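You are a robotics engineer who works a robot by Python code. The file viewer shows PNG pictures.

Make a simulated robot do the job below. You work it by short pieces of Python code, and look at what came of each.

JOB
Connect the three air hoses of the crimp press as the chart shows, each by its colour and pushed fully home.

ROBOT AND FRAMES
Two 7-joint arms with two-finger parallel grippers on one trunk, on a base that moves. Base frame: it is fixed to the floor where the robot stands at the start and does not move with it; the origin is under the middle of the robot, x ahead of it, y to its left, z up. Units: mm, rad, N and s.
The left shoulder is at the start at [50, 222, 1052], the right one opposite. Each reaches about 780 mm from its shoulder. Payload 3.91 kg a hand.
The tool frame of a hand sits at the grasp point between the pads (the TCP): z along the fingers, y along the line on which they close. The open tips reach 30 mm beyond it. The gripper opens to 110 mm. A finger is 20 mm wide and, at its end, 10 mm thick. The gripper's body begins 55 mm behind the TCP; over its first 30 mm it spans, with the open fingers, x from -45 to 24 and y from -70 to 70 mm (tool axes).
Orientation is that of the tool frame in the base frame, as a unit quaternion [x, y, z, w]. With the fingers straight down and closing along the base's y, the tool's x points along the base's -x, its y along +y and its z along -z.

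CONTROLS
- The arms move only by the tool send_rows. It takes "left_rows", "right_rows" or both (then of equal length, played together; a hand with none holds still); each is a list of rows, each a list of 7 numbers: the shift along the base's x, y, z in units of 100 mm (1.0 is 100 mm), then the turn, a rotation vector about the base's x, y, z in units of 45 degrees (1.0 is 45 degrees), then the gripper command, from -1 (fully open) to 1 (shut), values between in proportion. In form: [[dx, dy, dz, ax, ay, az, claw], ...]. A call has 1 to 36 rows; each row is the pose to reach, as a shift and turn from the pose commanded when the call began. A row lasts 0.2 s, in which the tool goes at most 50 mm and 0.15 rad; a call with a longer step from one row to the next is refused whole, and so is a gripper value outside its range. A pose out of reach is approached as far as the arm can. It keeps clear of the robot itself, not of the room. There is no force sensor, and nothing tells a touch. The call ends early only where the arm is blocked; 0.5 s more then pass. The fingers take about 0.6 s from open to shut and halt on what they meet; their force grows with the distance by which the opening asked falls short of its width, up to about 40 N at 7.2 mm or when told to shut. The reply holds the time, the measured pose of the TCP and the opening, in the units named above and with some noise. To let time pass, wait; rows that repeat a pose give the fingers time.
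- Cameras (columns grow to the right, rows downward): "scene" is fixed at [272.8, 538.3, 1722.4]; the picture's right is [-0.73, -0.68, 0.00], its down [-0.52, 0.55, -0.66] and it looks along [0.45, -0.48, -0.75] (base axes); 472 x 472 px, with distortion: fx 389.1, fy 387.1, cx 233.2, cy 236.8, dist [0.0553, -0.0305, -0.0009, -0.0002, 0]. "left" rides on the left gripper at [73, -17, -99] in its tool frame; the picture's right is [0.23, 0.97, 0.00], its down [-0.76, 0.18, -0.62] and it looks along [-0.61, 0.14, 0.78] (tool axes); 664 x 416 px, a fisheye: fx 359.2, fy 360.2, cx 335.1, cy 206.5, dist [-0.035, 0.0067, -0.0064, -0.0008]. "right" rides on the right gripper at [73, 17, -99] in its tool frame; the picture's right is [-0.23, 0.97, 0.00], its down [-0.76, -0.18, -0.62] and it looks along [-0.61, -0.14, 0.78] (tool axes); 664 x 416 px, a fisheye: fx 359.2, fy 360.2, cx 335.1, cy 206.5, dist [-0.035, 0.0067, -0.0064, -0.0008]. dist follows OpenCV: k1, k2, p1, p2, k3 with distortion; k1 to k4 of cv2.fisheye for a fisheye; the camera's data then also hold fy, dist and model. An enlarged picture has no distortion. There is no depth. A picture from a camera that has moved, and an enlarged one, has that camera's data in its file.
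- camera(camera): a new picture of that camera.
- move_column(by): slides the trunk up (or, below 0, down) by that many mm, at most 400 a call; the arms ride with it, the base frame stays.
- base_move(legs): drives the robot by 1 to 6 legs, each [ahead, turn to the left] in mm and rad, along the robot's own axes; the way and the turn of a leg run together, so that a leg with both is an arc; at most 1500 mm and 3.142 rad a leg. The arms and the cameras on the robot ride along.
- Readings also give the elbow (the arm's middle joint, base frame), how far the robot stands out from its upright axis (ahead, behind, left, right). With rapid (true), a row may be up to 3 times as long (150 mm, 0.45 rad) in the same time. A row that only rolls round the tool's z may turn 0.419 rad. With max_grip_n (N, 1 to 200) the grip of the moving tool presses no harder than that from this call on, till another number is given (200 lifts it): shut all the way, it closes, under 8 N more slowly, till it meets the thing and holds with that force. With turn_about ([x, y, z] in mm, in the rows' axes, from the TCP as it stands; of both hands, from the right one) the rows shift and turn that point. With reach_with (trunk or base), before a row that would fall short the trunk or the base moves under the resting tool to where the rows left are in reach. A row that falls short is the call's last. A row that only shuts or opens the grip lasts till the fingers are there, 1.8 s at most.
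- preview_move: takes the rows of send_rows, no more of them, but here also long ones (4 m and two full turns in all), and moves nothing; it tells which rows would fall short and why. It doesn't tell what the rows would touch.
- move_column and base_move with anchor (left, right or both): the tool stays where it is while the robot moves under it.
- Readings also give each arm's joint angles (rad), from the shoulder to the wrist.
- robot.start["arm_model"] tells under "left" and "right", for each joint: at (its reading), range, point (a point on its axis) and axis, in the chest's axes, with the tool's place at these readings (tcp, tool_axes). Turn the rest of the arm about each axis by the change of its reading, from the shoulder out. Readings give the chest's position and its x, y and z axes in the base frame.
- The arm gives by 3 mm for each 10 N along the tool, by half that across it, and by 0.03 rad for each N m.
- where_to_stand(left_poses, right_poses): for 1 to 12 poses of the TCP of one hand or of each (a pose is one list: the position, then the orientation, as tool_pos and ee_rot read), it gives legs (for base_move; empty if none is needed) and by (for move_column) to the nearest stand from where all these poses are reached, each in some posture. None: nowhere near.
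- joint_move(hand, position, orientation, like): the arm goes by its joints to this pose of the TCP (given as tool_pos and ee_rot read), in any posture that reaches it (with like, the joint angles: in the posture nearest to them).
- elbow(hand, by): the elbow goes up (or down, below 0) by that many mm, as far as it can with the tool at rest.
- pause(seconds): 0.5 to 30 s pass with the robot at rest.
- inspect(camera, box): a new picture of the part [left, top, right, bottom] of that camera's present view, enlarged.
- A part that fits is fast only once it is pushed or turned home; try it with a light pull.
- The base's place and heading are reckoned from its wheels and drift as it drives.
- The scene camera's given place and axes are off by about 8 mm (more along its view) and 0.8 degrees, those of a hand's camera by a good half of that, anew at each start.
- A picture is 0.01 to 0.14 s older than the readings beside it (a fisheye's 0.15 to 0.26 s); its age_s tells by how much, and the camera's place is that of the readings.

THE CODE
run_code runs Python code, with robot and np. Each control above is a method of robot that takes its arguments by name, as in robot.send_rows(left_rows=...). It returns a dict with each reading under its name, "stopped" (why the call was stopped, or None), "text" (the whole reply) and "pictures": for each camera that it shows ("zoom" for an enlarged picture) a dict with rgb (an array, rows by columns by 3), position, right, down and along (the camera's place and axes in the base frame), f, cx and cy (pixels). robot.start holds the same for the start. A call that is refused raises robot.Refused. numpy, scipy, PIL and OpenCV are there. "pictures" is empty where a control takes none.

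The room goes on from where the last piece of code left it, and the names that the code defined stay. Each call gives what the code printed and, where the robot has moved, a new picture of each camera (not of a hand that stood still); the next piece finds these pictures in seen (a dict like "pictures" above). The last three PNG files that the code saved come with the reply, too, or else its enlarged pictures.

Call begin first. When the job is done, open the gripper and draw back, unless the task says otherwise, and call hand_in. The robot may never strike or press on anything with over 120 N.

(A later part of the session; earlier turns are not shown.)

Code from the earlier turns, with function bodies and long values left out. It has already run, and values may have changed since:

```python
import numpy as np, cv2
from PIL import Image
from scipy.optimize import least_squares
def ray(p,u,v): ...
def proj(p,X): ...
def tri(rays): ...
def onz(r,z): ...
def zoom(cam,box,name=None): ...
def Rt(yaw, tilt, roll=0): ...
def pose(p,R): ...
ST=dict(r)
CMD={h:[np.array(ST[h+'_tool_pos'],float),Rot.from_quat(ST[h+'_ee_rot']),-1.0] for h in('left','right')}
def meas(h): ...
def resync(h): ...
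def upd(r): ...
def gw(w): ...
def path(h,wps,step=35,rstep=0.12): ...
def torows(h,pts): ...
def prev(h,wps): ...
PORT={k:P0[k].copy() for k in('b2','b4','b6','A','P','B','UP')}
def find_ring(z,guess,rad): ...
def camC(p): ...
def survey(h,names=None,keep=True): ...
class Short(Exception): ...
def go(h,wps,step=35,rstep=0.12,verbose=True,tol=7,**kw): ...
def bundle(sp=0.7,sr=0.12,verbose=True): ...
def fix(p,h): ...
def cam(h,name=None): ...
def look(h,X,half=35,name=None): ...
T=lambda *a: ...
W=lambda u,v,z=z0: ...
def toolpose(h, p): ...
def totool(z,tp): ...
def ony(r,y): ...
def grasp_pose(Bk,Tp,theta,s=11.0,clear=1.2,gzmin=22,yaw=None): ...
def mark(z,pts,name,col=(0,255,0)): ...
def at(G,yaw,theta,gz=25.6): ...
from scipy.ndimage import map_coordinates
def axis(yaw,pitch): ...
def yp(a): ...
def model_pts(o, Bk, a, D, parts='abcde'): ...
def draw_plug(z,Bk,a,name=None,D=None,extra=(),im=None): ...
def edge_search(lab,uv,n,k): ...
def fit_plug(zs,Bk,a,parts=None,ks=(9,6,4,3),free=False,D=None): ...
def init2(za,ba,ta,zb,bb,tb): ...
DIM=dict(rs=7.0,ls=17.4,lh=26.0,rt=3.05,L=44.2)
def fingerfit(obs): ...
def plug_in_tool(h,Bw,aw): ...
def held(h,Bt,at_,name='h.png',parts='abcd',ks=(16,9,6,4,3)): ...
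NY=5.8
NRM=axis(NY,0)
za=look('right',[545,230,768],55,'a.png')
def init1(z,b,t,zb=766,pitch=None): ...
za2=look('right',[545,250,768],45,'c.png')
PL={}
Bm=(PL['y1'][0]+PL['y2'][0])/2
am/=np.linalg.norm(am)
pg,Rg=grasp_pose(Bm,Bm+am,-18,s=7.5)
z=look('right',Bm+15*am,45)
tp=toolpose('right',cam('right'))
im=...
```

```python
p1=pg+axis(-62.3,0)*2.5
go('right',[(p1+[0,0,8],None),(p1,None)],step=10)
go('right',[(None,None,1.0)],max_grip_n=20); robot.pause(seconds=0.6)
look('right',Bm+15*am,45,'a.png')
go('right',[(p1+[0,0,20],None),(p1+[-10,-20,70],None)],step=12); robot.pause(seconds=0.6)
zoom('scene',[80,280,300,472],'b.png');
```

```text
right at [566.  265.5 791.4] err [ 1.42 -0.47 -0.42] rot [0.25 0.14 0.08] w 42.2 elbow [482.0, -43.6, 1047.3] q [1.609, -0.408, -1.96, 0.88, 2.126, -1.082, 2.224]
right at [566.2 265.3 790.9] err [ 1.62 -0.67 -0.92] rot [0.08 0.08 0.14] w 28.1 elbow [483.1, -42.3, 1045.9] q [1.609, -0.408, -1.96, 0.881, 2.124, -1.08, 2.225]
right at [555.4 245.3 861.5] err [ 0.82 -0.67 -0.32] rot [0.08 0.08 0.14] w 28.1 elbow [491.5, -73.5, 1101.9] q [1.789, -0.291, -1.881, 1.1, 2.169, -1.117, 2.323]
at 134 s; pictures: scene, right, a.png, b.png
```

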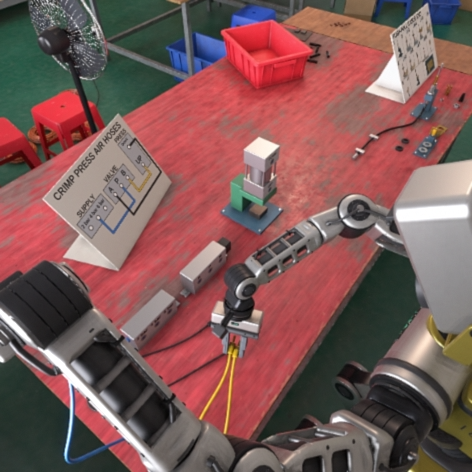

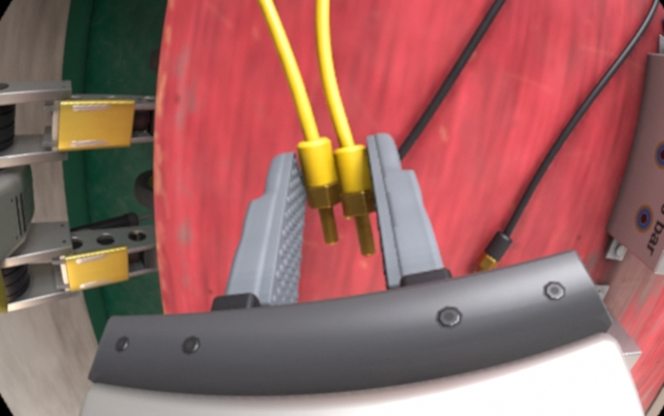

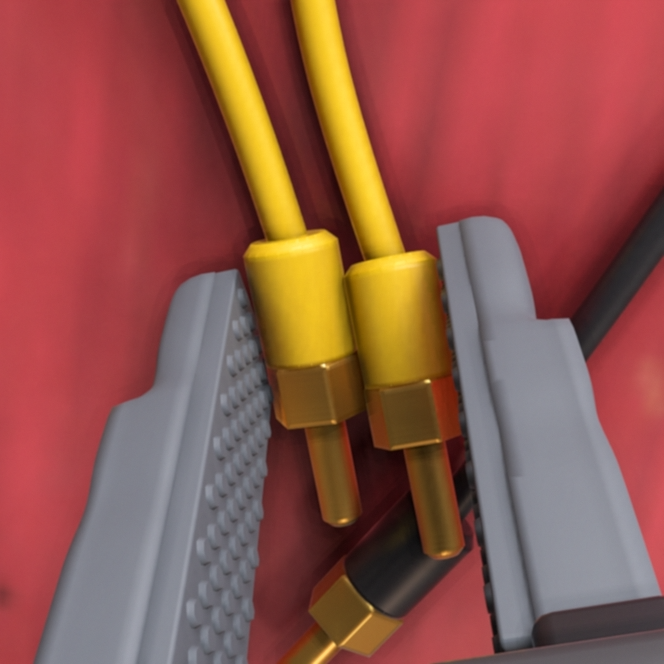

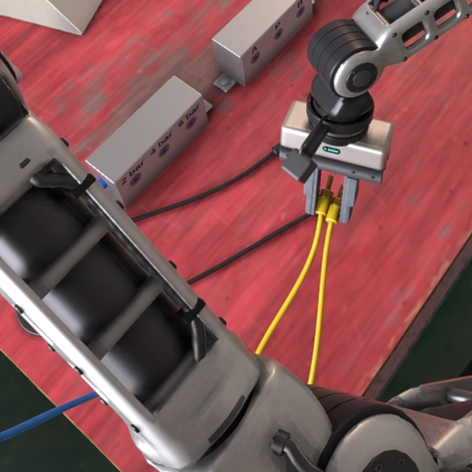

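```python
go('right',[at([530,150,840],-70,-18,25.1),at([540,20,830],-70,-18,25.1),at([590,-70,815],-55,-18,25.1),at([670,-100,795],-35,-18,25.1),at([675,-102,769.5],-35,-18,25.1)],step=18,rstep=0.07)
go('right',[(None,None,gw(34)),(None,None,gw(42))]); robot.pause(seconds=0.5)
go('right',[at([675,-102,800],-35,-18,25.1),at([630,-70,860],-35,-10,25.1)],step=15); robot.pause(seconds=0.6)
zoom('scene',[170,200,370,400],'b.png');
```

```text
right at [ 681.6 -106.8  792.9] err [ 0.25 -0.35 -0.47] rot [ 0.05  0.22 -0.13] w 28.1 elbow [497.1, -283.7, 1056.1] q [1.635, 0.431, -1.988, 1.108, 2.114, -1.368, 1.161]
right at [ 681.7 -106.2  793.2] err [ 0.35  0.25 -0.17] rot [-0.04  0.09  0.38] w 42.4 elbow [497.1, -283.7, 1056.1] q [1.635, 0.433, -1.986, 1.112, 2.11, -1.37, 1.154]
right at [633.2 -73.2 884.4] err [-0.37 -0.7  -0.32] rot [-0.17  0.28  0.08] w 42.4 elbow [476.1, -304.3, 1124.7] q [1.911, 0.499, -1.986, 1.518, 2.07, -1.365, 1.491]
at 146 s; pictures: scene, right, b.png
```

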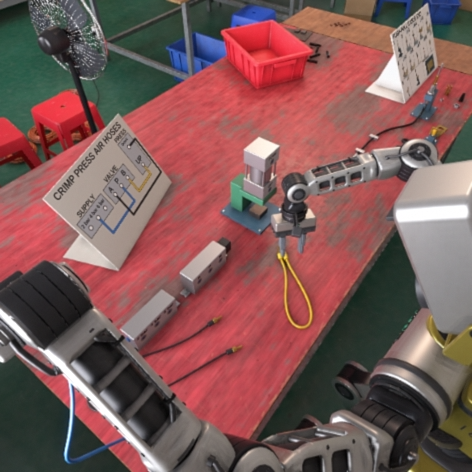

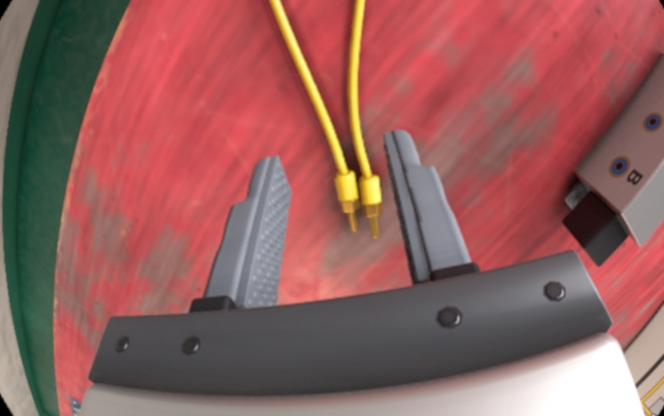

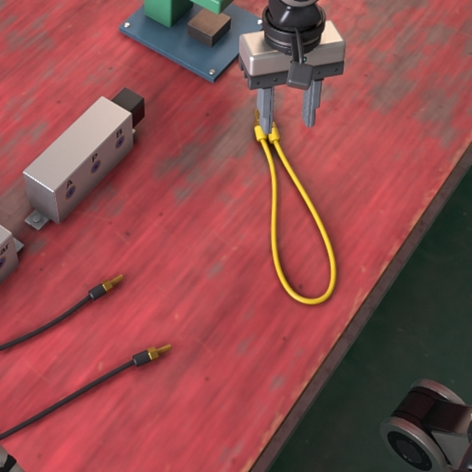

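```python
p=cam('right')
l=onz(ray(p,280,15),762); r_=onz(ray(p,360,15),762); print(l,r_,np.linalg.norm(l-r_))
c=(l+r_)/2; yw=yp(onz(ray(p,358,185),762)-c)[0]; print(c,yw)
go('right',[at([c[0],c[1],800],yw,0,30)+(1.0,)],max_grip_n=20); robot.pause(seconds=0.6)
z=look('right',c,50); mark(z,[c],'a.png')
go('right',[at([c[0],c[1],770],yw,0,30),at([c[0],c[1],760.5],yw,0,30)],step=10)
go('right',[(None,None,gw(w)) for w in(15,30,45,60,75,90,100,110,110)]); robot.pause(seconds=0.6)
go('right',[(None,None,gw(90)),(None,None,gw(70))])
go('right',[at([c[0],c[1],790],yw,0,30),at([c[0]+40,c[1]-30,850],yw,0,30)+(gw(110),)],step=15); robot.pause(seconds=0.6)
zoom('scene',[170,200,370,400],'b.png');
```

```text
[558.49 -47.18 762.  ] [596.12 -14.51 762.  ] 49.82877572715242
[577.3  -30.84 762.  ] -35.619360793663965
right at [577.  -30.8 829.3] err [-0.3   0.04 -0.7 ] rot [-0.04  0.25  0.23] w 17.2 elbow [483.1, -277.0, 1135.7] q [1.929, 0.398, -2.093, 1.827, 1.822, -1.141, 1.904]
right at [576.9 -30.6 790.2] err [-0.4   0.24 -0.3 ] rot [-0.07  0.14  0.23] w 0.5 elbow [492.1, -269.8, 1115.5] q [1.861, 0.37, -2.147, 1.805, 1.754, -1.066, 1.927]
right at [577.  -30.5 790.3] err [-0.3   0.34 -0.2 ] rot [-0.07  0.14  0.23] w 110.0 elbow [492.1, -269.8, 1115.5] q [1.861, 0.37, -2.147, 1.805, 1.754, -1.066, 1.927]
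right at [577.1 -30.5 790.3] err [-0.2   0.34 -0.2 ] rot [-0.07  0.14  0.23] w 69.8 elbow [492.1, -269.8, 1115.5] q [1.861, 0.368, -2.147, 1.805, 1.754, -1.066, 1.927]
right at [619.6 -60.4 880.9] err [2.3  0.44 0.9 ] rot [-0.04  0.25 -0.02] w 109.7 elbow [472.6, -295.1, 1147.4] q [1.995, 0.464, -2.053, 1.693, 1.93, -1.265, 1.7]
at 186 s; pictures: scene, right, a.png, b.png
```

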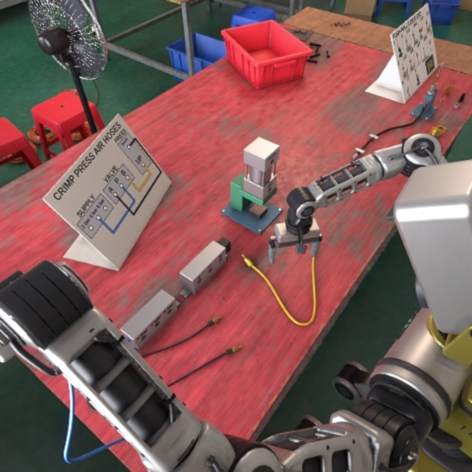

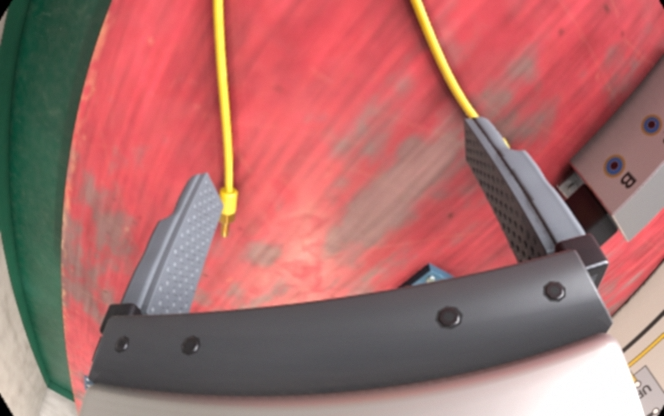

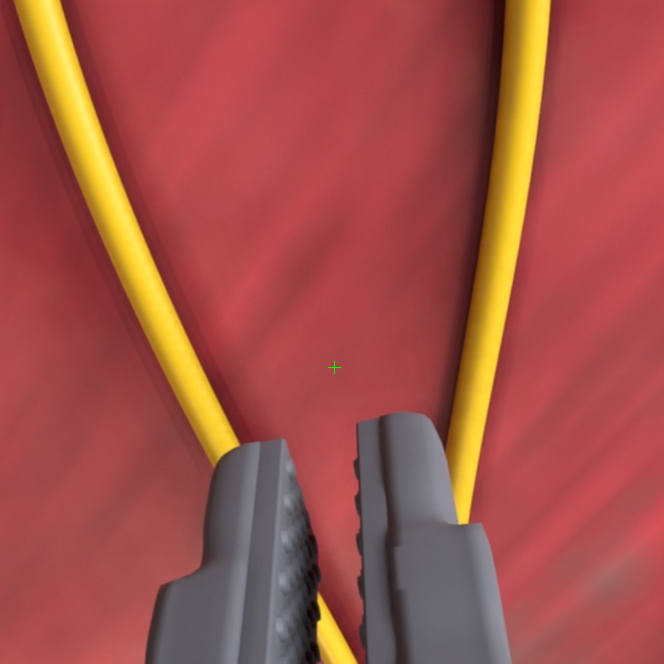

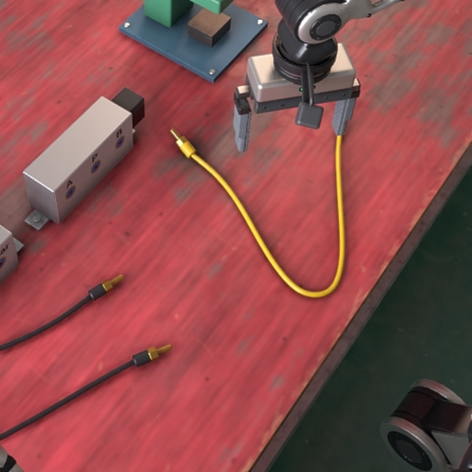

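```python
go('right',[at([560,-70,930],20,15),at([540,-60,930],85,45)],max_grip_n=200)
W1=[at([600,400,1260],-30,40,29),at([540,280,1260],-75,40,29)]
prev('left',W1)
go('left',W1,step=12,rstep=0.05); robot.pause(seconds=2)
p=cam('right'); Image.fromarray(p['rgb'][::-1,::-1]).resize((1328,832)).save('a.png')
```

```text
right at [539.1 -78.1 948.6] err [ 0.68 -0.07  0.5 ] rot [ 0.28 -0.28  0.15] w 109.7 elbow [349.6, -442.4, 1075.9] q [1.796, 1.157, -1.703, 2.155, 2.126, -0.902, -0.648]
every row is in reach
left at [ 534.5  297.1 1283.7] err [-0.68 -0.91  1.48] rot [ 0.05 -0.15  0.02] w 13.5 elbow [339.7, 488.3, 1205.8] q [2.496, 0.913, -1.564, 1.241, 2.471, -1.864, -0.506]
at 198 s; pictures: scene, right, left, a.png
```

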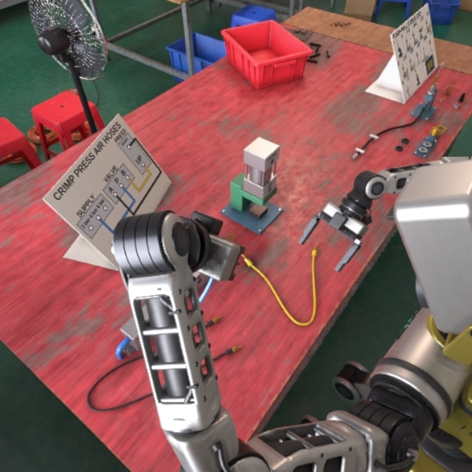

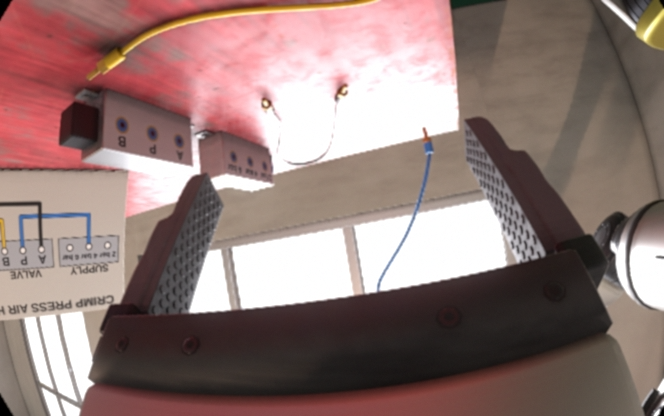

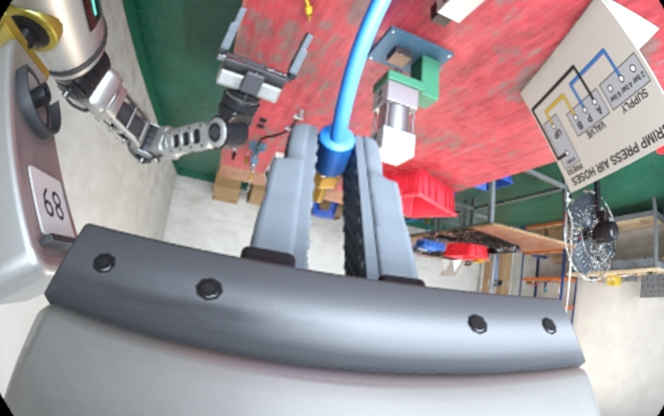

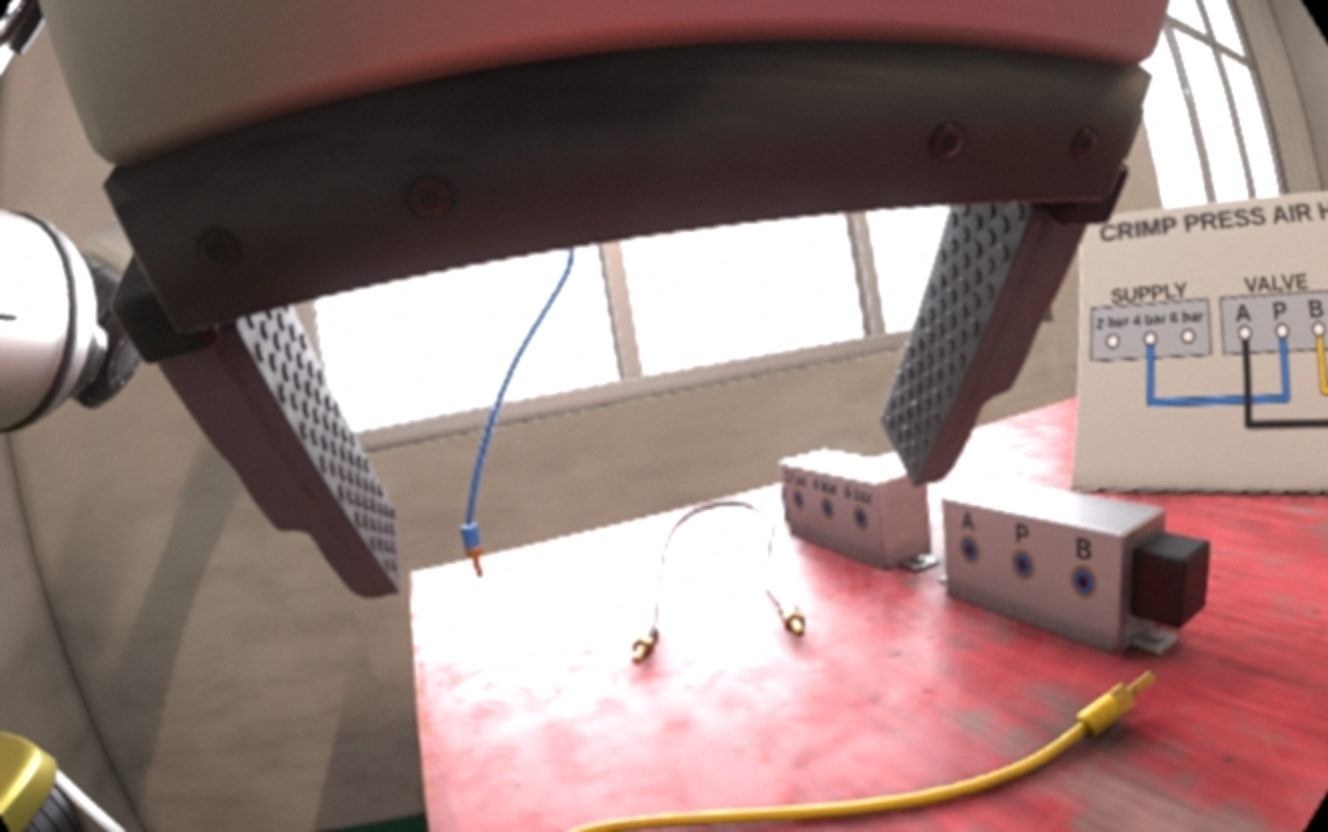

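```python
o,d=ray(p,428,141)
for y in(250,300,350,400): print(ony((o,d),y))
z=fix(zoom('right',[400,115,455,170],'a.png'),'right')
for uv in[(457,130),(447,0)]: print(onz(ray(p,*uv),759))
```

```text
[480.31 250.   847.58]
[477.1  300.   834.88]
[473.89 350.   822.18]
[470.69 400.   809.47]
[392.91 551.95 759.  ]
[437.82  80.46 759.  ]
at 198 s; pictures: a.png
```

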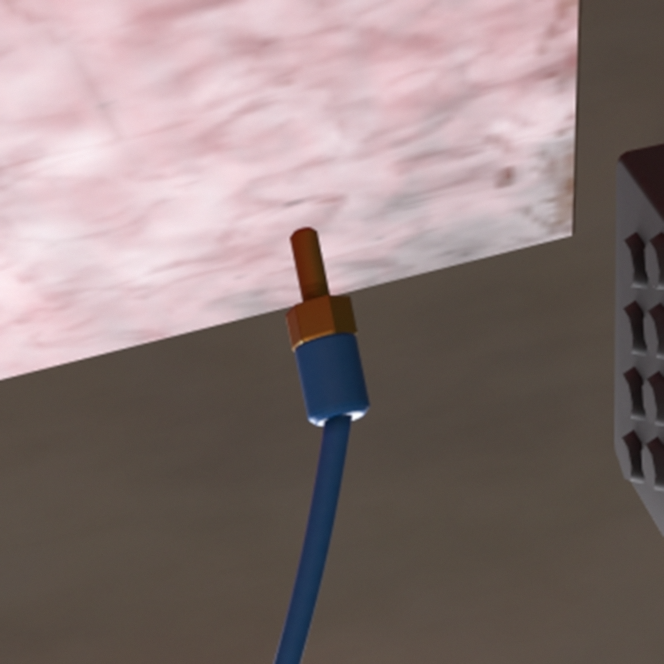

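```python
W1=[at([540,280,1205],-75,40,29),at([545,330,1170],-75,40,29),at([550,400,1080],-80,40,29),at([555,400,960],-85,38,29)]
prev('left',W1)
go('left',W1,step=12,rstep=0.05); robot.pause(seconds=1)
look('right',[500,380,850],200,'a.png');
```

```text
every row is in reach
left at [553.6 417.5 983.6] err [ 0.16 -0.29  0.75] rot [ 0.08 -0.02  0.15] w 13.5 elbow [261.7, 558.8, 1064.8] q [1.948, 1.482, -1.709, 1.646, 2.258, -1.6, -1.225]
at 206 s; pictures: scene, left, a.png
```

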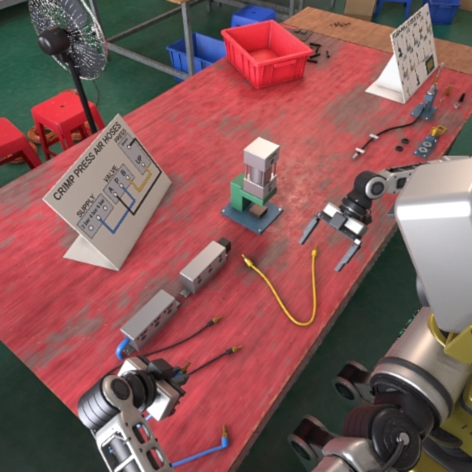

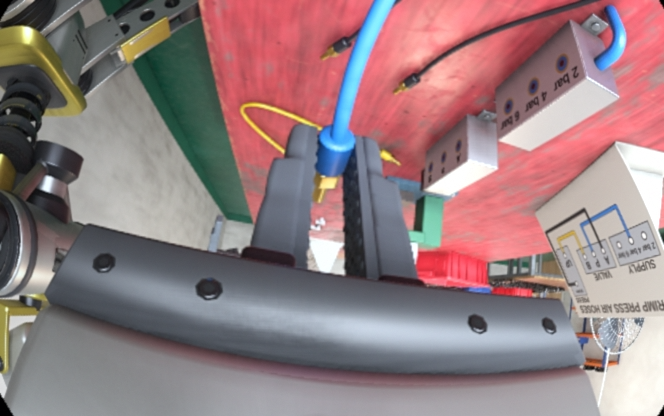

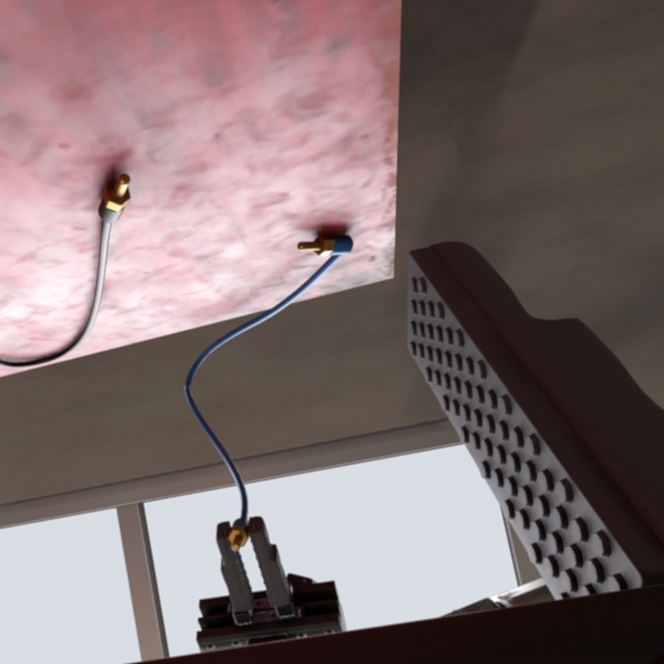

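```python
W1=[at([545,350,860],-85,36,29),at([545,315,800],-85,34,29),at([545,310,771],-85,34,29)]
prev('left',W1)
go('left',W1,step=12,rstep=0.05); robot.pause(seconds=0.5)
look('right',[520,350,790],120,'a.png')
go('left',[(None,None,gw(18)),(None,None,gw(24)),(None,None,gw(32))]); robot.pause(seconds=0.5)
go('left',[at([545,310,800],-85,34,29),at([560,330,900],-70,0,29)+(gw(110),)],step=15); robot.pause(seconds=0.6)
look('right',[520,350,790],150,'b.png');
```

```text
every row is in reach
left at [542.5 326.2 796. ] err [-1.09  0.05  0.96] rot [-0.15 -0.13 -0.13] w 13.5 elbow [291.0, 554.9, 1047.4] q [1.548, 1.393, -1.897, 1.911, 2.037, -0.956, -1.222]
left at [542.6 326.3 796.3] err [-0.99  0.15  1.26] rot [-0.23 -0.05 -0.16] w 31.9 elbow [289.1, 557.5, 1048.2] q [1.55, 1.393, -1.895, 1.913, 2.037, -0.958, -1.22]
left at [559.  329.1 929.2] err [-1.  -0.9  0.2] rot [-0.07 -0.09  0.2 ] w 110.2 elbow [353.1, 528.8, 1099.2] q [1.929, 1.148, -1.772, 1.993, 1.752, -1.623, -0.382]
at 217 s; pictures: scene, left, a.png, b.png
```

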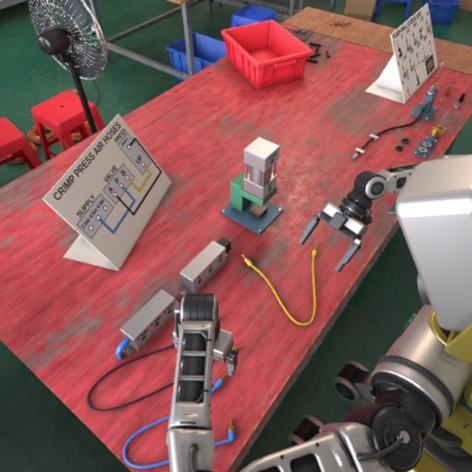

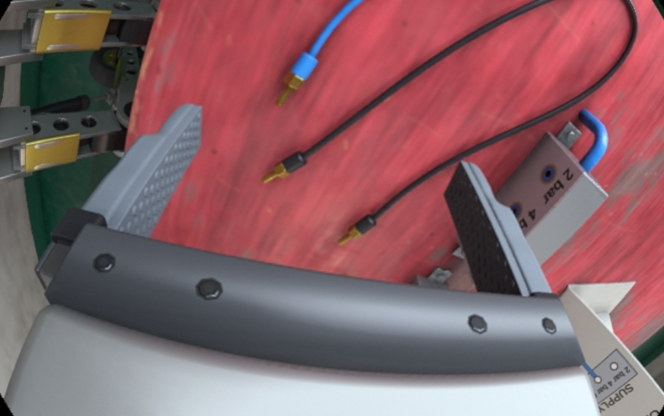

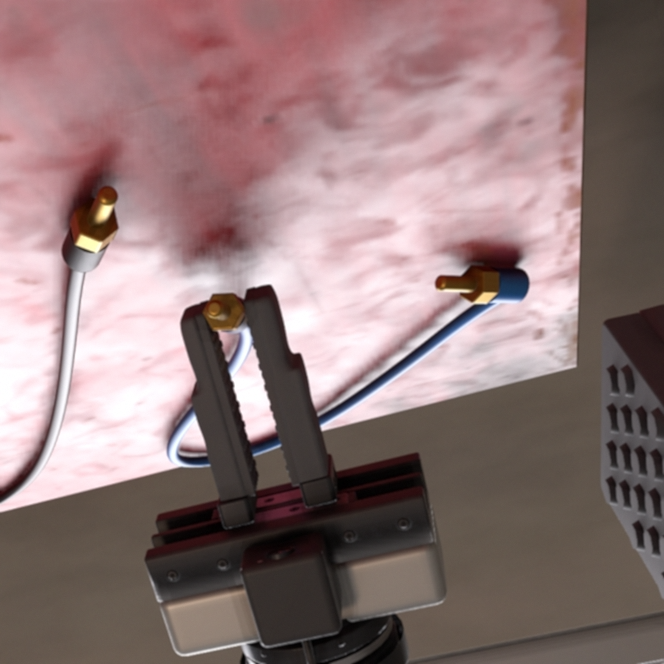

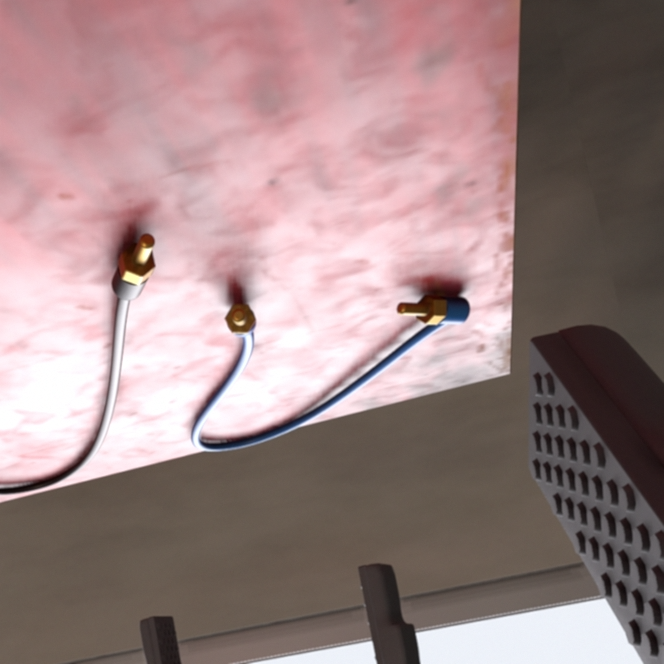

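```python
go('right',[at([580,-290,930],45,25)])
go('left',[at([620,150,900],-30,5),at([715,20,840],-25,0)]); robot.pause(seconds=0.7)
za=look('left',[738,-8,768],40,'a.png')
```

```text
right at [ 573.6 -297.9  954.1] err [ 1.25 -0.25  0.9 ] rot [-0.31  0.11  0.12] w 109.7 elbow [260.7, -474.3, 1067.0] q [1.876, 1.489, -1.648, 1.984, 1.806, -1.354, -0.284]
left at [714.4  19.8 866.1] err [-0.6 -0.2  0.5] rot [-0.34  0.07  0.29] w 110.2 elbow [511.8, 230.3, 1073.2] q [1.658, -0.063, -1.77, 0.82, 1.778, -1.48, 0.435]
at 223 s; pictures: scene, right, left, a.png
```

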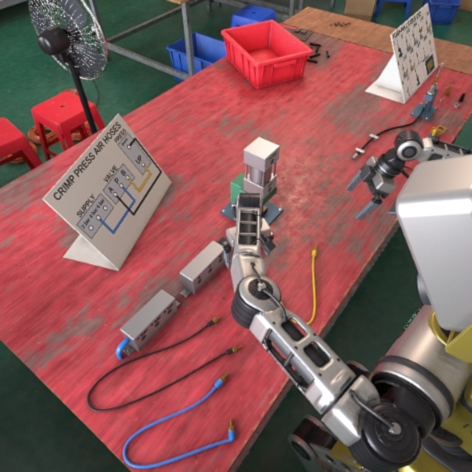

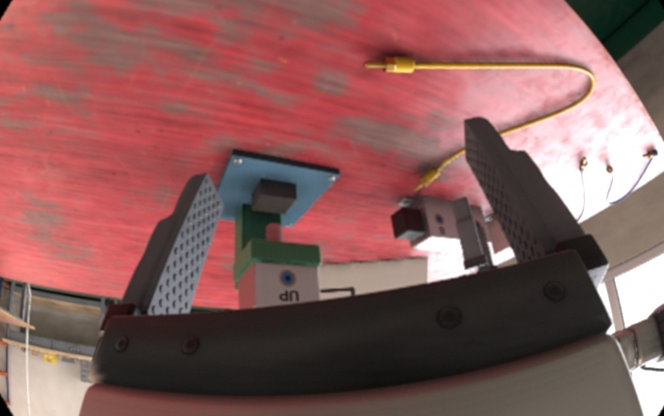

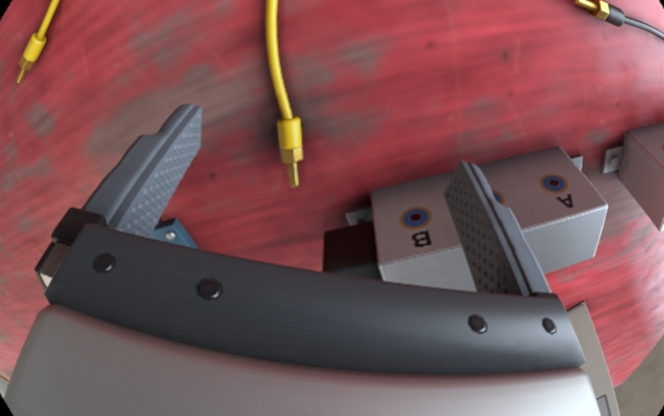

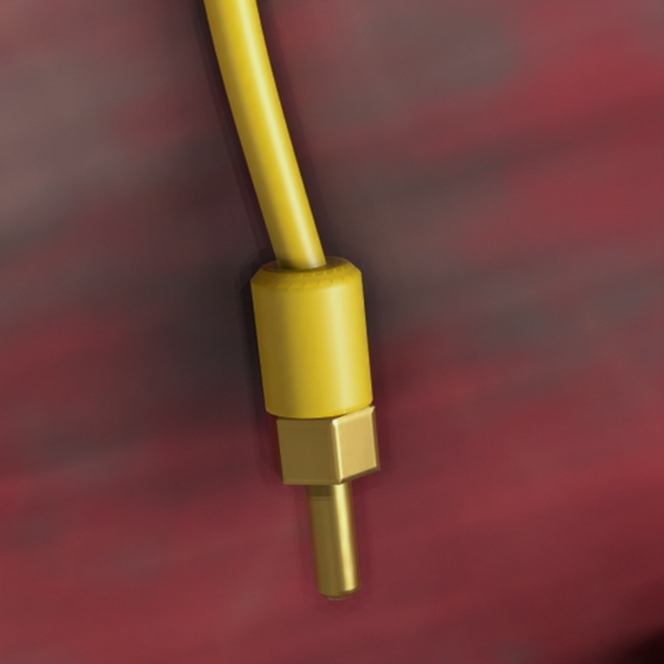

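```python
_mp=model_pts
def model_pts(o,Bk,a,D,parts='abcd'):
    P,N=_mp(o,Bk,a,D,parts); P=list(P);N=list(N)
    w=o-Bk; e1=w-(w@a)*a; e1/=np.linalg.norm(e1); e2=np.cross(a,e1)
    def arc(s,r,ts):
        for t in np.radians(ts):
            n=np.cos(t)*e1+np.sin(t)*e2; P.append(Bk+s*a+r*n); N.append(n)
    if 'e' in parts: arc(1.5,D['rs'],np.linspace(-60,60,10))
    if 'f' in parts: arc(1.5,D['rs'],[110,118,126,134,142,-110,-118,-126,-134,-142])
    return np.array(P),np.array(N)
B,a=init1(za,(300,264),(338,596),pitch=5); B,a,_,_=fit_plug([za],B,a,ks=(14,9,6,4,3)); draw_plug(za,B,a,'a.png')
def hover(h,B,a,theta,s=11.5,op=32,up=22,clear=0.8):
    pg,Rg=grasp_pose(B,B+a,theta,s=s,clear=clear)
    gz=np.linalg.norm(B+s*a-pg)
    go(h,[(pg+[0,0,65],Rg,gw(op)),(pg+[0,0,up],Rg)]); robot.pause(seconds=0.6)
    z=look(h,B+20*a,32); B2,a2,_,_=fit_plug([z],B,a,ks=(22,14,9,6,4,3)); draw_plug(z,B2,a2,'b.png')
    Bt,at_=plug_in_tool(h,B2,a2)
    return B2,a2,Bt,at_,gz,pg
pit=yp(a)[1]
B2,a2,Bt,at_,gz,pg=hover('left',B,a,pit+20)
```

```text
fit back [726.83 -11.24 763.94] tip [769.16 -17.51 775.02] yaw,pitch [-8.44 14.51] med res 0.21 off [] {}
yaw -8.4 pitch 14.5 G [737.84 -12.87 766.83] gz 28.3
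left at [722.9  -9.  811.4] err [ 0.95  1.51 -0.79] rot [ 0.08 -0.04  0.05] w 32.5 elbow [517.4, 249.6, 1082.1] q [1.682, 0.012, -2.033, 1.344, 1.136, -0.974, 1.443]
fit back [725.92 -11.33 765.52] tip [768.32 -17.65 776.3 ] yaw,pitch [-8.48 14.12] med res 0.01 off [] {}
in tool: back [22.62  0.91 41.95] G [11.84  0.91 45.97] axis [-0.94 -0.    0.35] tau 20.4
at 225 s; pictures: scene, left, a.png, b.png
```

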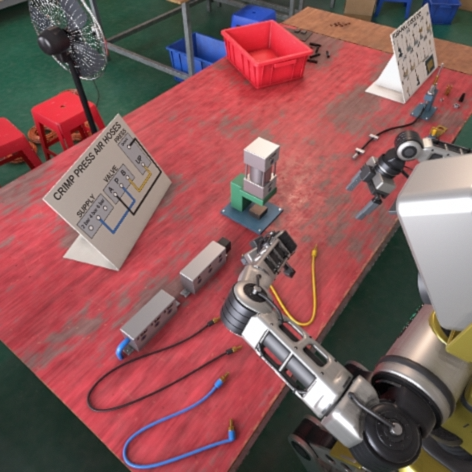

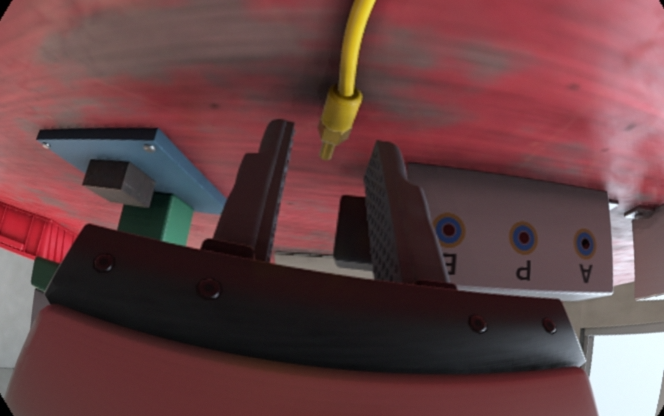

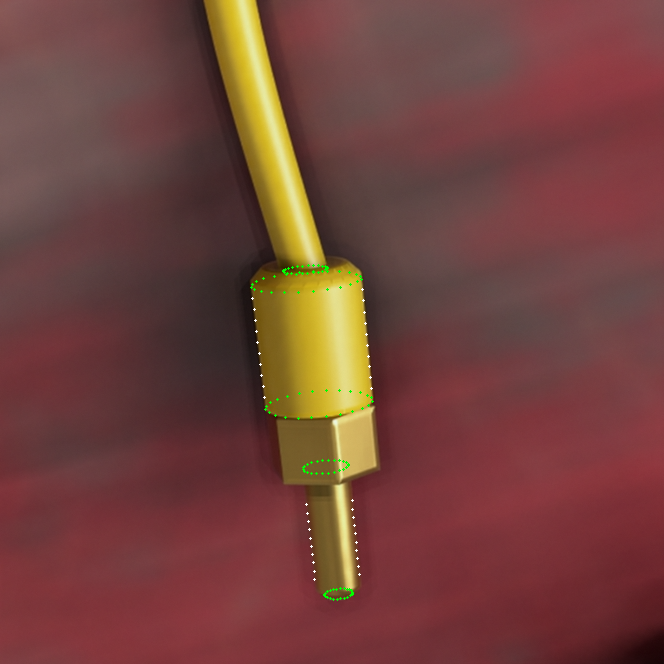

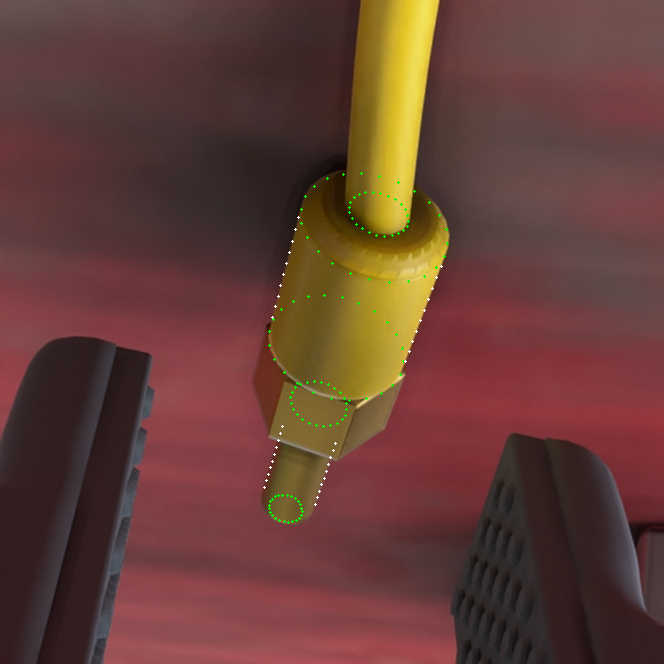

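```python
def settle_grasp(h,Bt,at_,theta,s=11.5,clear=0.7,lift=45):
    pit=theta-np.degrees(np.arcsin(at_[2])); t=np.radians(theta)
    hG=6.7+s*max(0,np.sin(np.radians(pit)))
    gz=max(22,30-(hG-clear-9.6*abs(np.sin(t)))/np.cos(t)); print('gz',gz)
    for it in range(2):
        sh=CMD[h][1].apply(Bt+s*at_-[0,0,gz]); p1=CMD[h][0]+sh+[0,0,3 if it==0 else 0]
        go(h,[(p1+[0,0,5],None),(p1,None)] if it==0 else [(p1,None)],step=10); robot.pause(seconds=0.5)
        Bt=np.array([0,0,gz])-s*at_+CMD[h][1].inv().apply([0,0,-3 if it==0 else 0])
        Bt,at_,z=held(h,Bt,at_,'a.png',ks=(22,14,9,6,4,3))
    return Bt,at_
Bt,at_=settle_grasp('left',Bt,at_,pit+20)
go('left',[(None,None,1.0)],max_grip_n=200); robot.pause(seconds=0.5)
go('left',[(CMD['left'][0]+[-15,0,40],None)],step=12); robot.pause(seconds=0.6)
Bt,at_,z=held('left',Bt*[1,0,1],at_,'b.png',parts='bcdef')
```

```text
gz 25.924717899378575
left at [723.8  -8.2 791.5] err [ 0.13  1.65 -0.46] rot [ 0.08 -0.04  0.05] w 32.5 elbow [515.3, 249.8, 1067.3] q [1.635, 0.002, -2.047, 1.312, 1.101, -0.951, 1.454]
fit back [728.01  -9.48 765.56] tip [770.36 -15.79 776.51] yaw,pitch [-8.47 14.34] med res 0.05 off [] {}
in tool: back [11.68  0.52 25.53] G [ 0.88  0.53 29.5 ] axis [-0.94  0.    0.34] tau 20.2
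left at [725.3  -9.8 791.3] err [ 0.27 -0.28  2.78] rot [ 0.08 -0.04  0.05] w 32.5 elbow [514.7, 248.9, 1064.2] q [1.63, -0.002, -2.047, 1.3, 1.098, -0.948, 1.449]
fit back [729.36 -10.68 764.27] tip [771.73 -16.86 775.26] yaw,pitch [-8.3  14.39] med res 0.07 off [] {}
in tool: back [11.85  0.41 23.42] G [ 1.05  0.45 27.39] axis [-0.94  0.    0.35] tau 20.2
left at [725.  -10.  791.5] err [-0.03 -0.48  2.98] rot [ 0.04 -0.15  0.16] w 13.3 elbow [514.7, 248.9, 1064.2] q [1.63, 0.0, -2.047, 1.304, 1.094, -0.948, 1.454]
left at [709.6 -10.  830.1] err [-0.43 -0.48  1.58] rot [-0.04 -0.14  0.02] w 13.6 elbow [511.7, 257.2, 1093.6] q [1.721, 0.037, -2.012, 1.421, 1.14, -1.012, 1.477]
fit back [711.4  -11.53 804.83] tip [753.66 -18.14 815.95] yaw,pitch [-8.9  14.57] med res 0.4 off [] {}
in tool: back [13.34  0.14 22.23] G [ 2.54  0.06 26.16] axis [-0.94 -0.01  0.34] tau 20.0
at 231 s; pictures: scene, left, a.png, b.png
```

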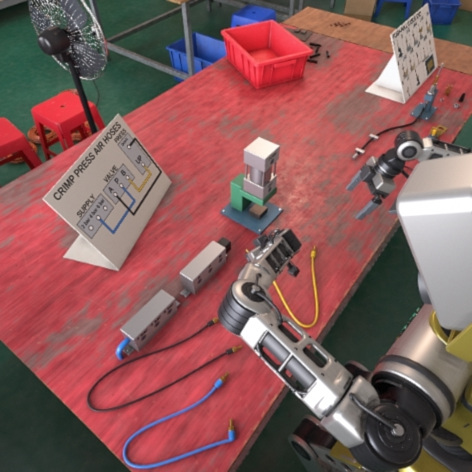

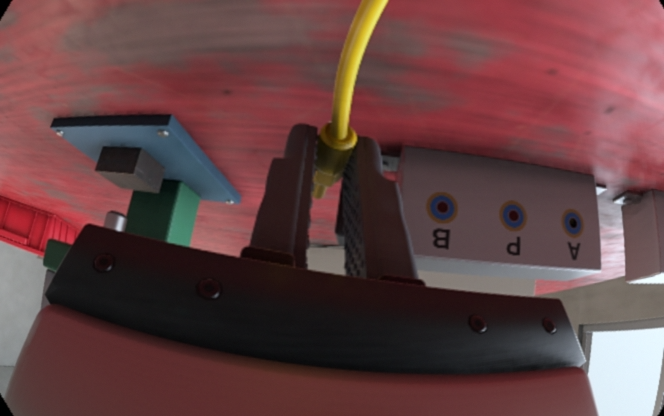

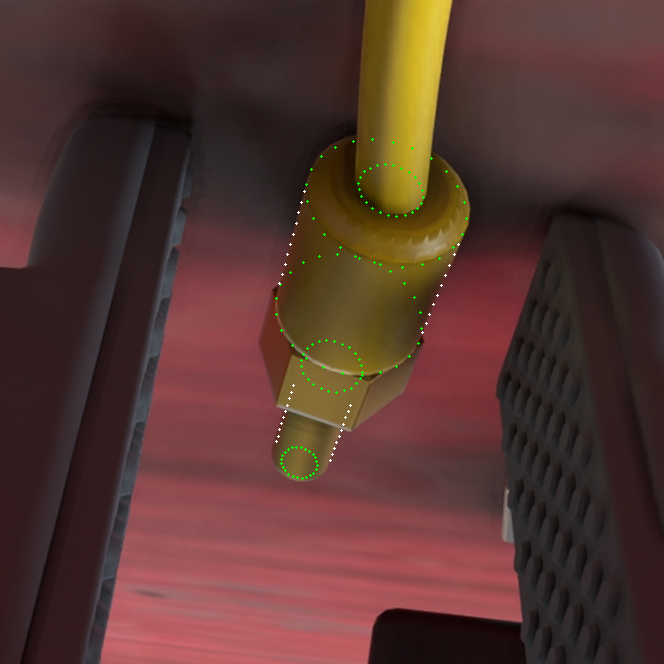

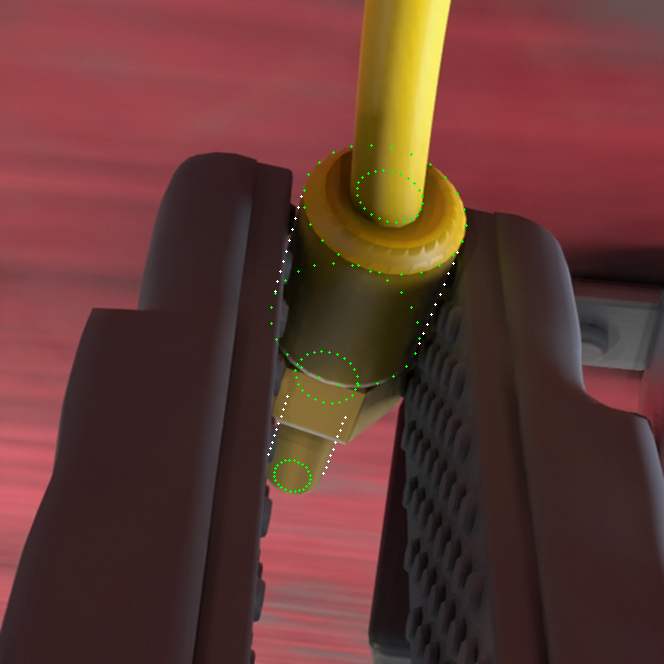

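```python
GR={'left':(np.array([11.85,0.2,23.4]),np.array([-np.cos(np.radians(20.2)),0,np.sin(np.radians(20.2))]))}
def plug_pose(h,tip,yaw,pitch=0):
    Bt,at_=GR[h]; tau=np.degrees(np.arcsin(at_[2])); R=Rt(yaw,tau+pitch)
    return np.array(tip)-R.apply(Bt+DIM['L']*at_),R
go('left',[plug_pose('left',PORT['B']-35*NRM+[0,0,5],NY),plug_pose('left',PORT['B']-12*NRM,NY)],step=12,rstep=0.06)
go('right',[at([650,-170,900],60,25),(np.array([700,-95,860.]),Rt(62,28))],step=25); robot.pause(seconds=0.7)
zs=look('right',PORT['B']-22*NRM,45,'a.png'); zo=look('left',PORT['B']-20*NRM,30,'b.png')
```

```text
left at [738.1  53.9 827.8] err [-0.09  1.36  2.4 ] rot [-0.06 -0.1  -0.22] w 13.6 elbow [515.7, 277.3, 1082.3] q [1.681, 0.098, -1.941, 1.196, 1.463, -1.15, 1.264]
right at [700.1 -95.3 860.1] err [ 0.1 -0.3  0.1] rot [-0.29 -0.15  0.1 ] w 109.7 elbow [446.9, -370.7, 1070.6] q [1.653, 0.749, -1.78, 1.58, 1.778, -0.951, -0.325]
at 236 s; pictures: scene, right, left, a.png, b.png
```

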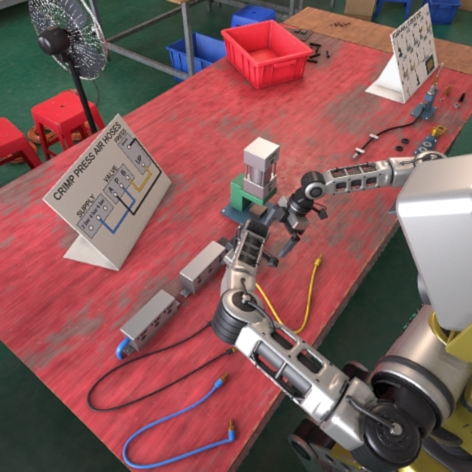

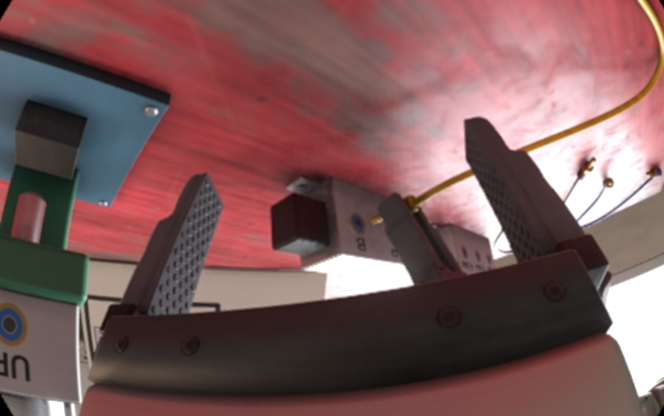

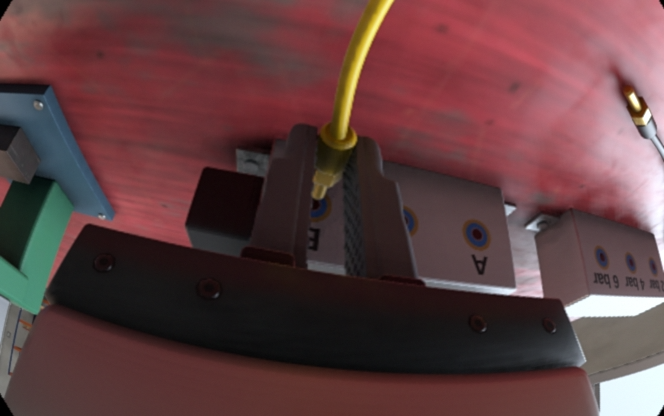

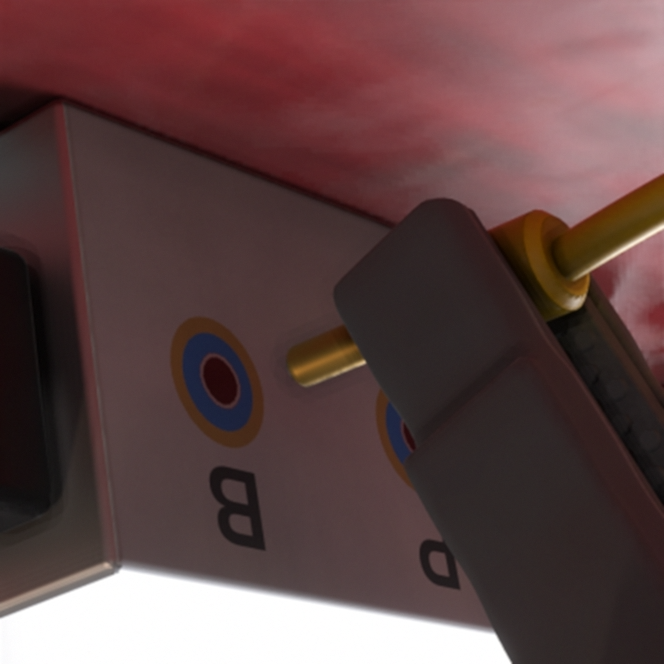

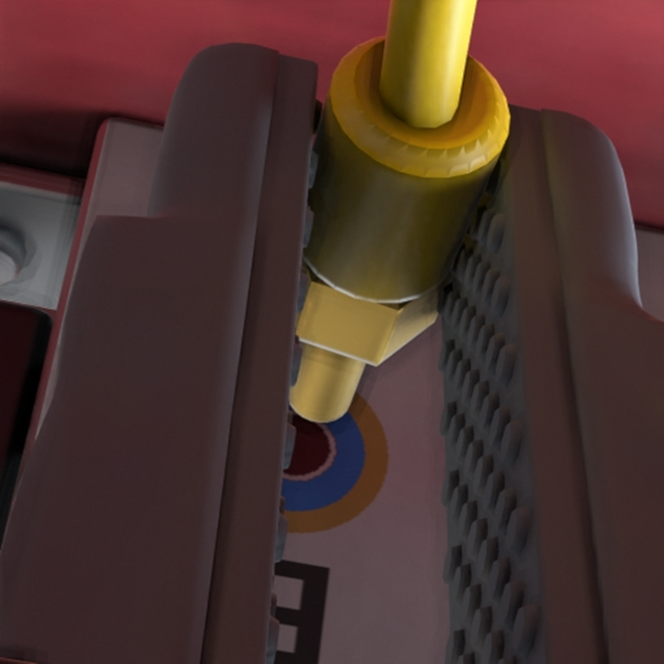

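```python
PN={n:NY for n in PORT}
def occluded(o,P,tp,w,margin=0.6):
    p,R=tp; o=R.inv().apply(o-p); P=R.inv().apply(P-p); d=P-o; occ=np.zeros(len(P),bool)
    for sy in(-1,1):
        for z0,z1,th in((-55,30,10.5),(-55,8,17)):
            ys=sorted([sy*(w/2-margin),sy*(w/2+th+margin)])
            lo=np.array([-10-margin,ys[0],z0]);hi=np.array([10+margin,ys[1],z1+margin])
            t0=(lo-o)/d;t1=(hi-o)/d; tn=np.minimum(t0,t1).max(1);tf=np.maximum(t0,t1).min(1)
            occ|=(tn<tf)&(tn<1)
    return occ
def ring_pts(X,n,r,N=40):
    e1=np.cross([0,0,1.],n);e2=np.array([0,0,1.]);t=np.linspace(0,2*np.pi,N,endpoint=False); U=np.outer(np.cos(t),e1)+np.outer(np.sin(t),e2); return X+r*U,U
def ring_edges(z,X,n,k,r=7.05):
    im=cv2.GaussianBlur(z['rgb'].astype(np.float32),(0,0),1.0); s=(im[...,2]-im[...,0])/(im.sum(2)+15); gb=(im[...,1]-im[...,2])/(im.sum(2)+15)
    P,U=ring_pts(X,n,r); uv=proj(z,P); du=proj(z,P+U)-uv; tg=np.roll(uv,-1,0)-np.roll(uv,1,0); nn=np.stack([tg[:,1],-tg[:,0]],1); nn/=np.linalg.norm(nn,axis=1)[:,None]; nn*=np.sign((nn*du).sum(1))[:,None]
    ts=np.arange(-k-4,k+4.01,0.5); q=uv[:,None]+ts[None,:,None]*nn[:,None]
    S_=map_coordinates(s,[q[...,1],q[...,0]],order=1,mode='nearest'); G_=map_coordinates(gb,[q[...,1],q[...,0]],order=1,mode='nearest')
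    e=uv.copy(); w=np.zeros(len(uv))
    for i in range(len(uv)):
        best=None
        for j in range(8,len(ts)-8):
            a_,b_=S_[i,j-7],S_[i,j+7]
            if a_>0.1 and b_<-0.12 and G_[i,j+7]>0.04:
                mid=(a_+b_)/2
                if S_[i,j]>=mid>S_[i,j+1]:
                    t=ts[j]+0.5*(S_[i,j]-mid)/(S_[i,j]-S_[i,j+1])
                    if best is None or abs(t)<abs(best): best=t
        if best is not None: e[i]=uv[i]+best*nn[i]; w[i]=1
    return e,nn,w
def ring_off(z,X,n,verbose=False):
    of=np.zeros(3)
    for k in(40,20,8,4):
        e,nn,w=ring_edges(z,X+of,n,k)
        if w.sum()<5: return None,0
        f=lambda x: np.concatenate([((proj(z,ring_pts(X+x,n,7.05)[0])-e)*nn).sum(1)*w,x*0.8])
        of=least_squares(f,of,loss='soft_l1').x
    return of,int(w.sum())
def align(h,port,views,parts,name=('a.png','b.png'),prior=True):
    # views[0] is the holding hand's own view
    X=PORT[port]; n=axis(PN[port],0); w=ST[h+'_width']+0.4
    tp=toolpose(h,cam(h)); Bt,at_=GR[h]; B0=tp[0]+tp[1].apply(Bt); a0=tp[1].apply(at_)
    offs=[]
    for z in views:
        of,c=ring_off(z,X,n); print('ring off',of,c); offs.append(of if of is not None else np.zeros(3))
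    offs=np.array(offs); nv=len(views)
    labs=[cv2.GaussianBlur(cv2.cvtColor(z['rgb'],cv2.COLOR_RGB2LAB).astype(np.float32)*[0.5,1,1],(0,0),1.2) for z in views]
    x=np.concatenate([B0-offs[0],yp(a0),offs.ravel()])
    for k in(16,10,6,4,3):
        B,a,of=x[:3],axis(*x[3:5]),x[5:].reshape(-1,3); tg=[]
        tpc=(tp[0]+(B-B0),tp[1])
        for z,lab,pt,o_ in zip(views,labs,parts,of):
            P,N=model_pts(z['position'],B+o_,a,DIM,pt); uv=proj(z,P); nn=proj(z,P+0.1*N)-uv; nn/=np.linalg.norm(nn,axis=1)[:,None]
            e,g=edge_search(lab,uv,nn,k); ww=np.clip(g/6,0,1)*~occluded(z['position']-o_,P-o_,tpc,w)*((P-o_-X)@n<-0.3)
            tg.append((e,nn,ww,ring_edges(z,X+o_,n,5)))
        def res(x):
            B,a,of=x[:3],axis(*x[3:5]),x[5:].reshape(-1,3); out=[]
            for z,(e,nn,ww,(re,rn,rw)),pt,o_ in zip(views,tg,parts,of):
                P,_=model_pts(z['position'],B+o_,a,DIM,pt); out.append(((proj(z,P)-e)*nn).sum(1)*ww)
                out.append(((proj(z,ring_pts(X+o_,n,7.05)[0])-re)*rn).sum(1)*rw)
            out.append(x[5:]*0.8)
            if prior: out+= [(B+of[0]-B0)*0.8,(x[3:5]-yp(a0))*1.0]
            return np.concatenate(out)
        s=least_squares(res,x,loss='cauchy'); x=s.x
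    B,a,of=x[:3],axis(*x[3:5]),x[5:].reshape(-1,3); tip=B+DIM['L']*a; e1=np.cross([0,0,1.],n); d=tip-X
    for z,o_,nm,t in zip(views,of,name,tg):
        im=z['rgb'].copy()
        for u,v in proj(z,ring_pts(X+o_,n,7.05)[0]): cv2.circle(im,(int(round(u)),int(round(v))),1,(0,255,255),-1)
        im=draw_plug(z,B+o_,a,im=im,extra=[X+o_,tip+o_-a*(d@n)/(a@n)])
        for (u,v),w_ in zip(t[0],t[2]):
            if w_>0.3: cv2.circle(im,(int(round(u)),int(round(v))),1,(255,0,255),-1)
        Image.fromarray(im).save(nm)
    Btn=tp[1].inv().apply(B+of[0]-tp[0]); atn=tp[1].inv().apply(a)
    print('tip: along %.2f left %.2f up %.2f | yaw err %.2f pitch %.2f'%(d@n,d@e1,d[2],x[3]-PN[port],x[4]),'offs',of.ravel(),'| in tool',Btn,atn,'tau %.1f'%np.degrees(np.arcsin(atn[2])))
    return dict(d=d,al=d@n,le=d@e1,up=d[2],yaw=x[3]-PN[port],pitch=x[4],Bt=Btn,at=atn)
A_=align('left','B',[zo,zs],['bcdef','bde'])
```

```text
ring off [-1.32 -0.78  0.95] 16
ring off [-10.85 -14.57   6.7 ] 40
tip: along -13.79 left -0.04 up 2.88 | yaw err -0.65 pitch 0.38 offs [ -0.16  -0.48   0.1  -11.4  -15.42   7.1 ] | in tool [13.48  0.09 22.06] [-0.94 -0.01  0.34] tau 19.9
at 236 s; pictures: a.png, b.png
```

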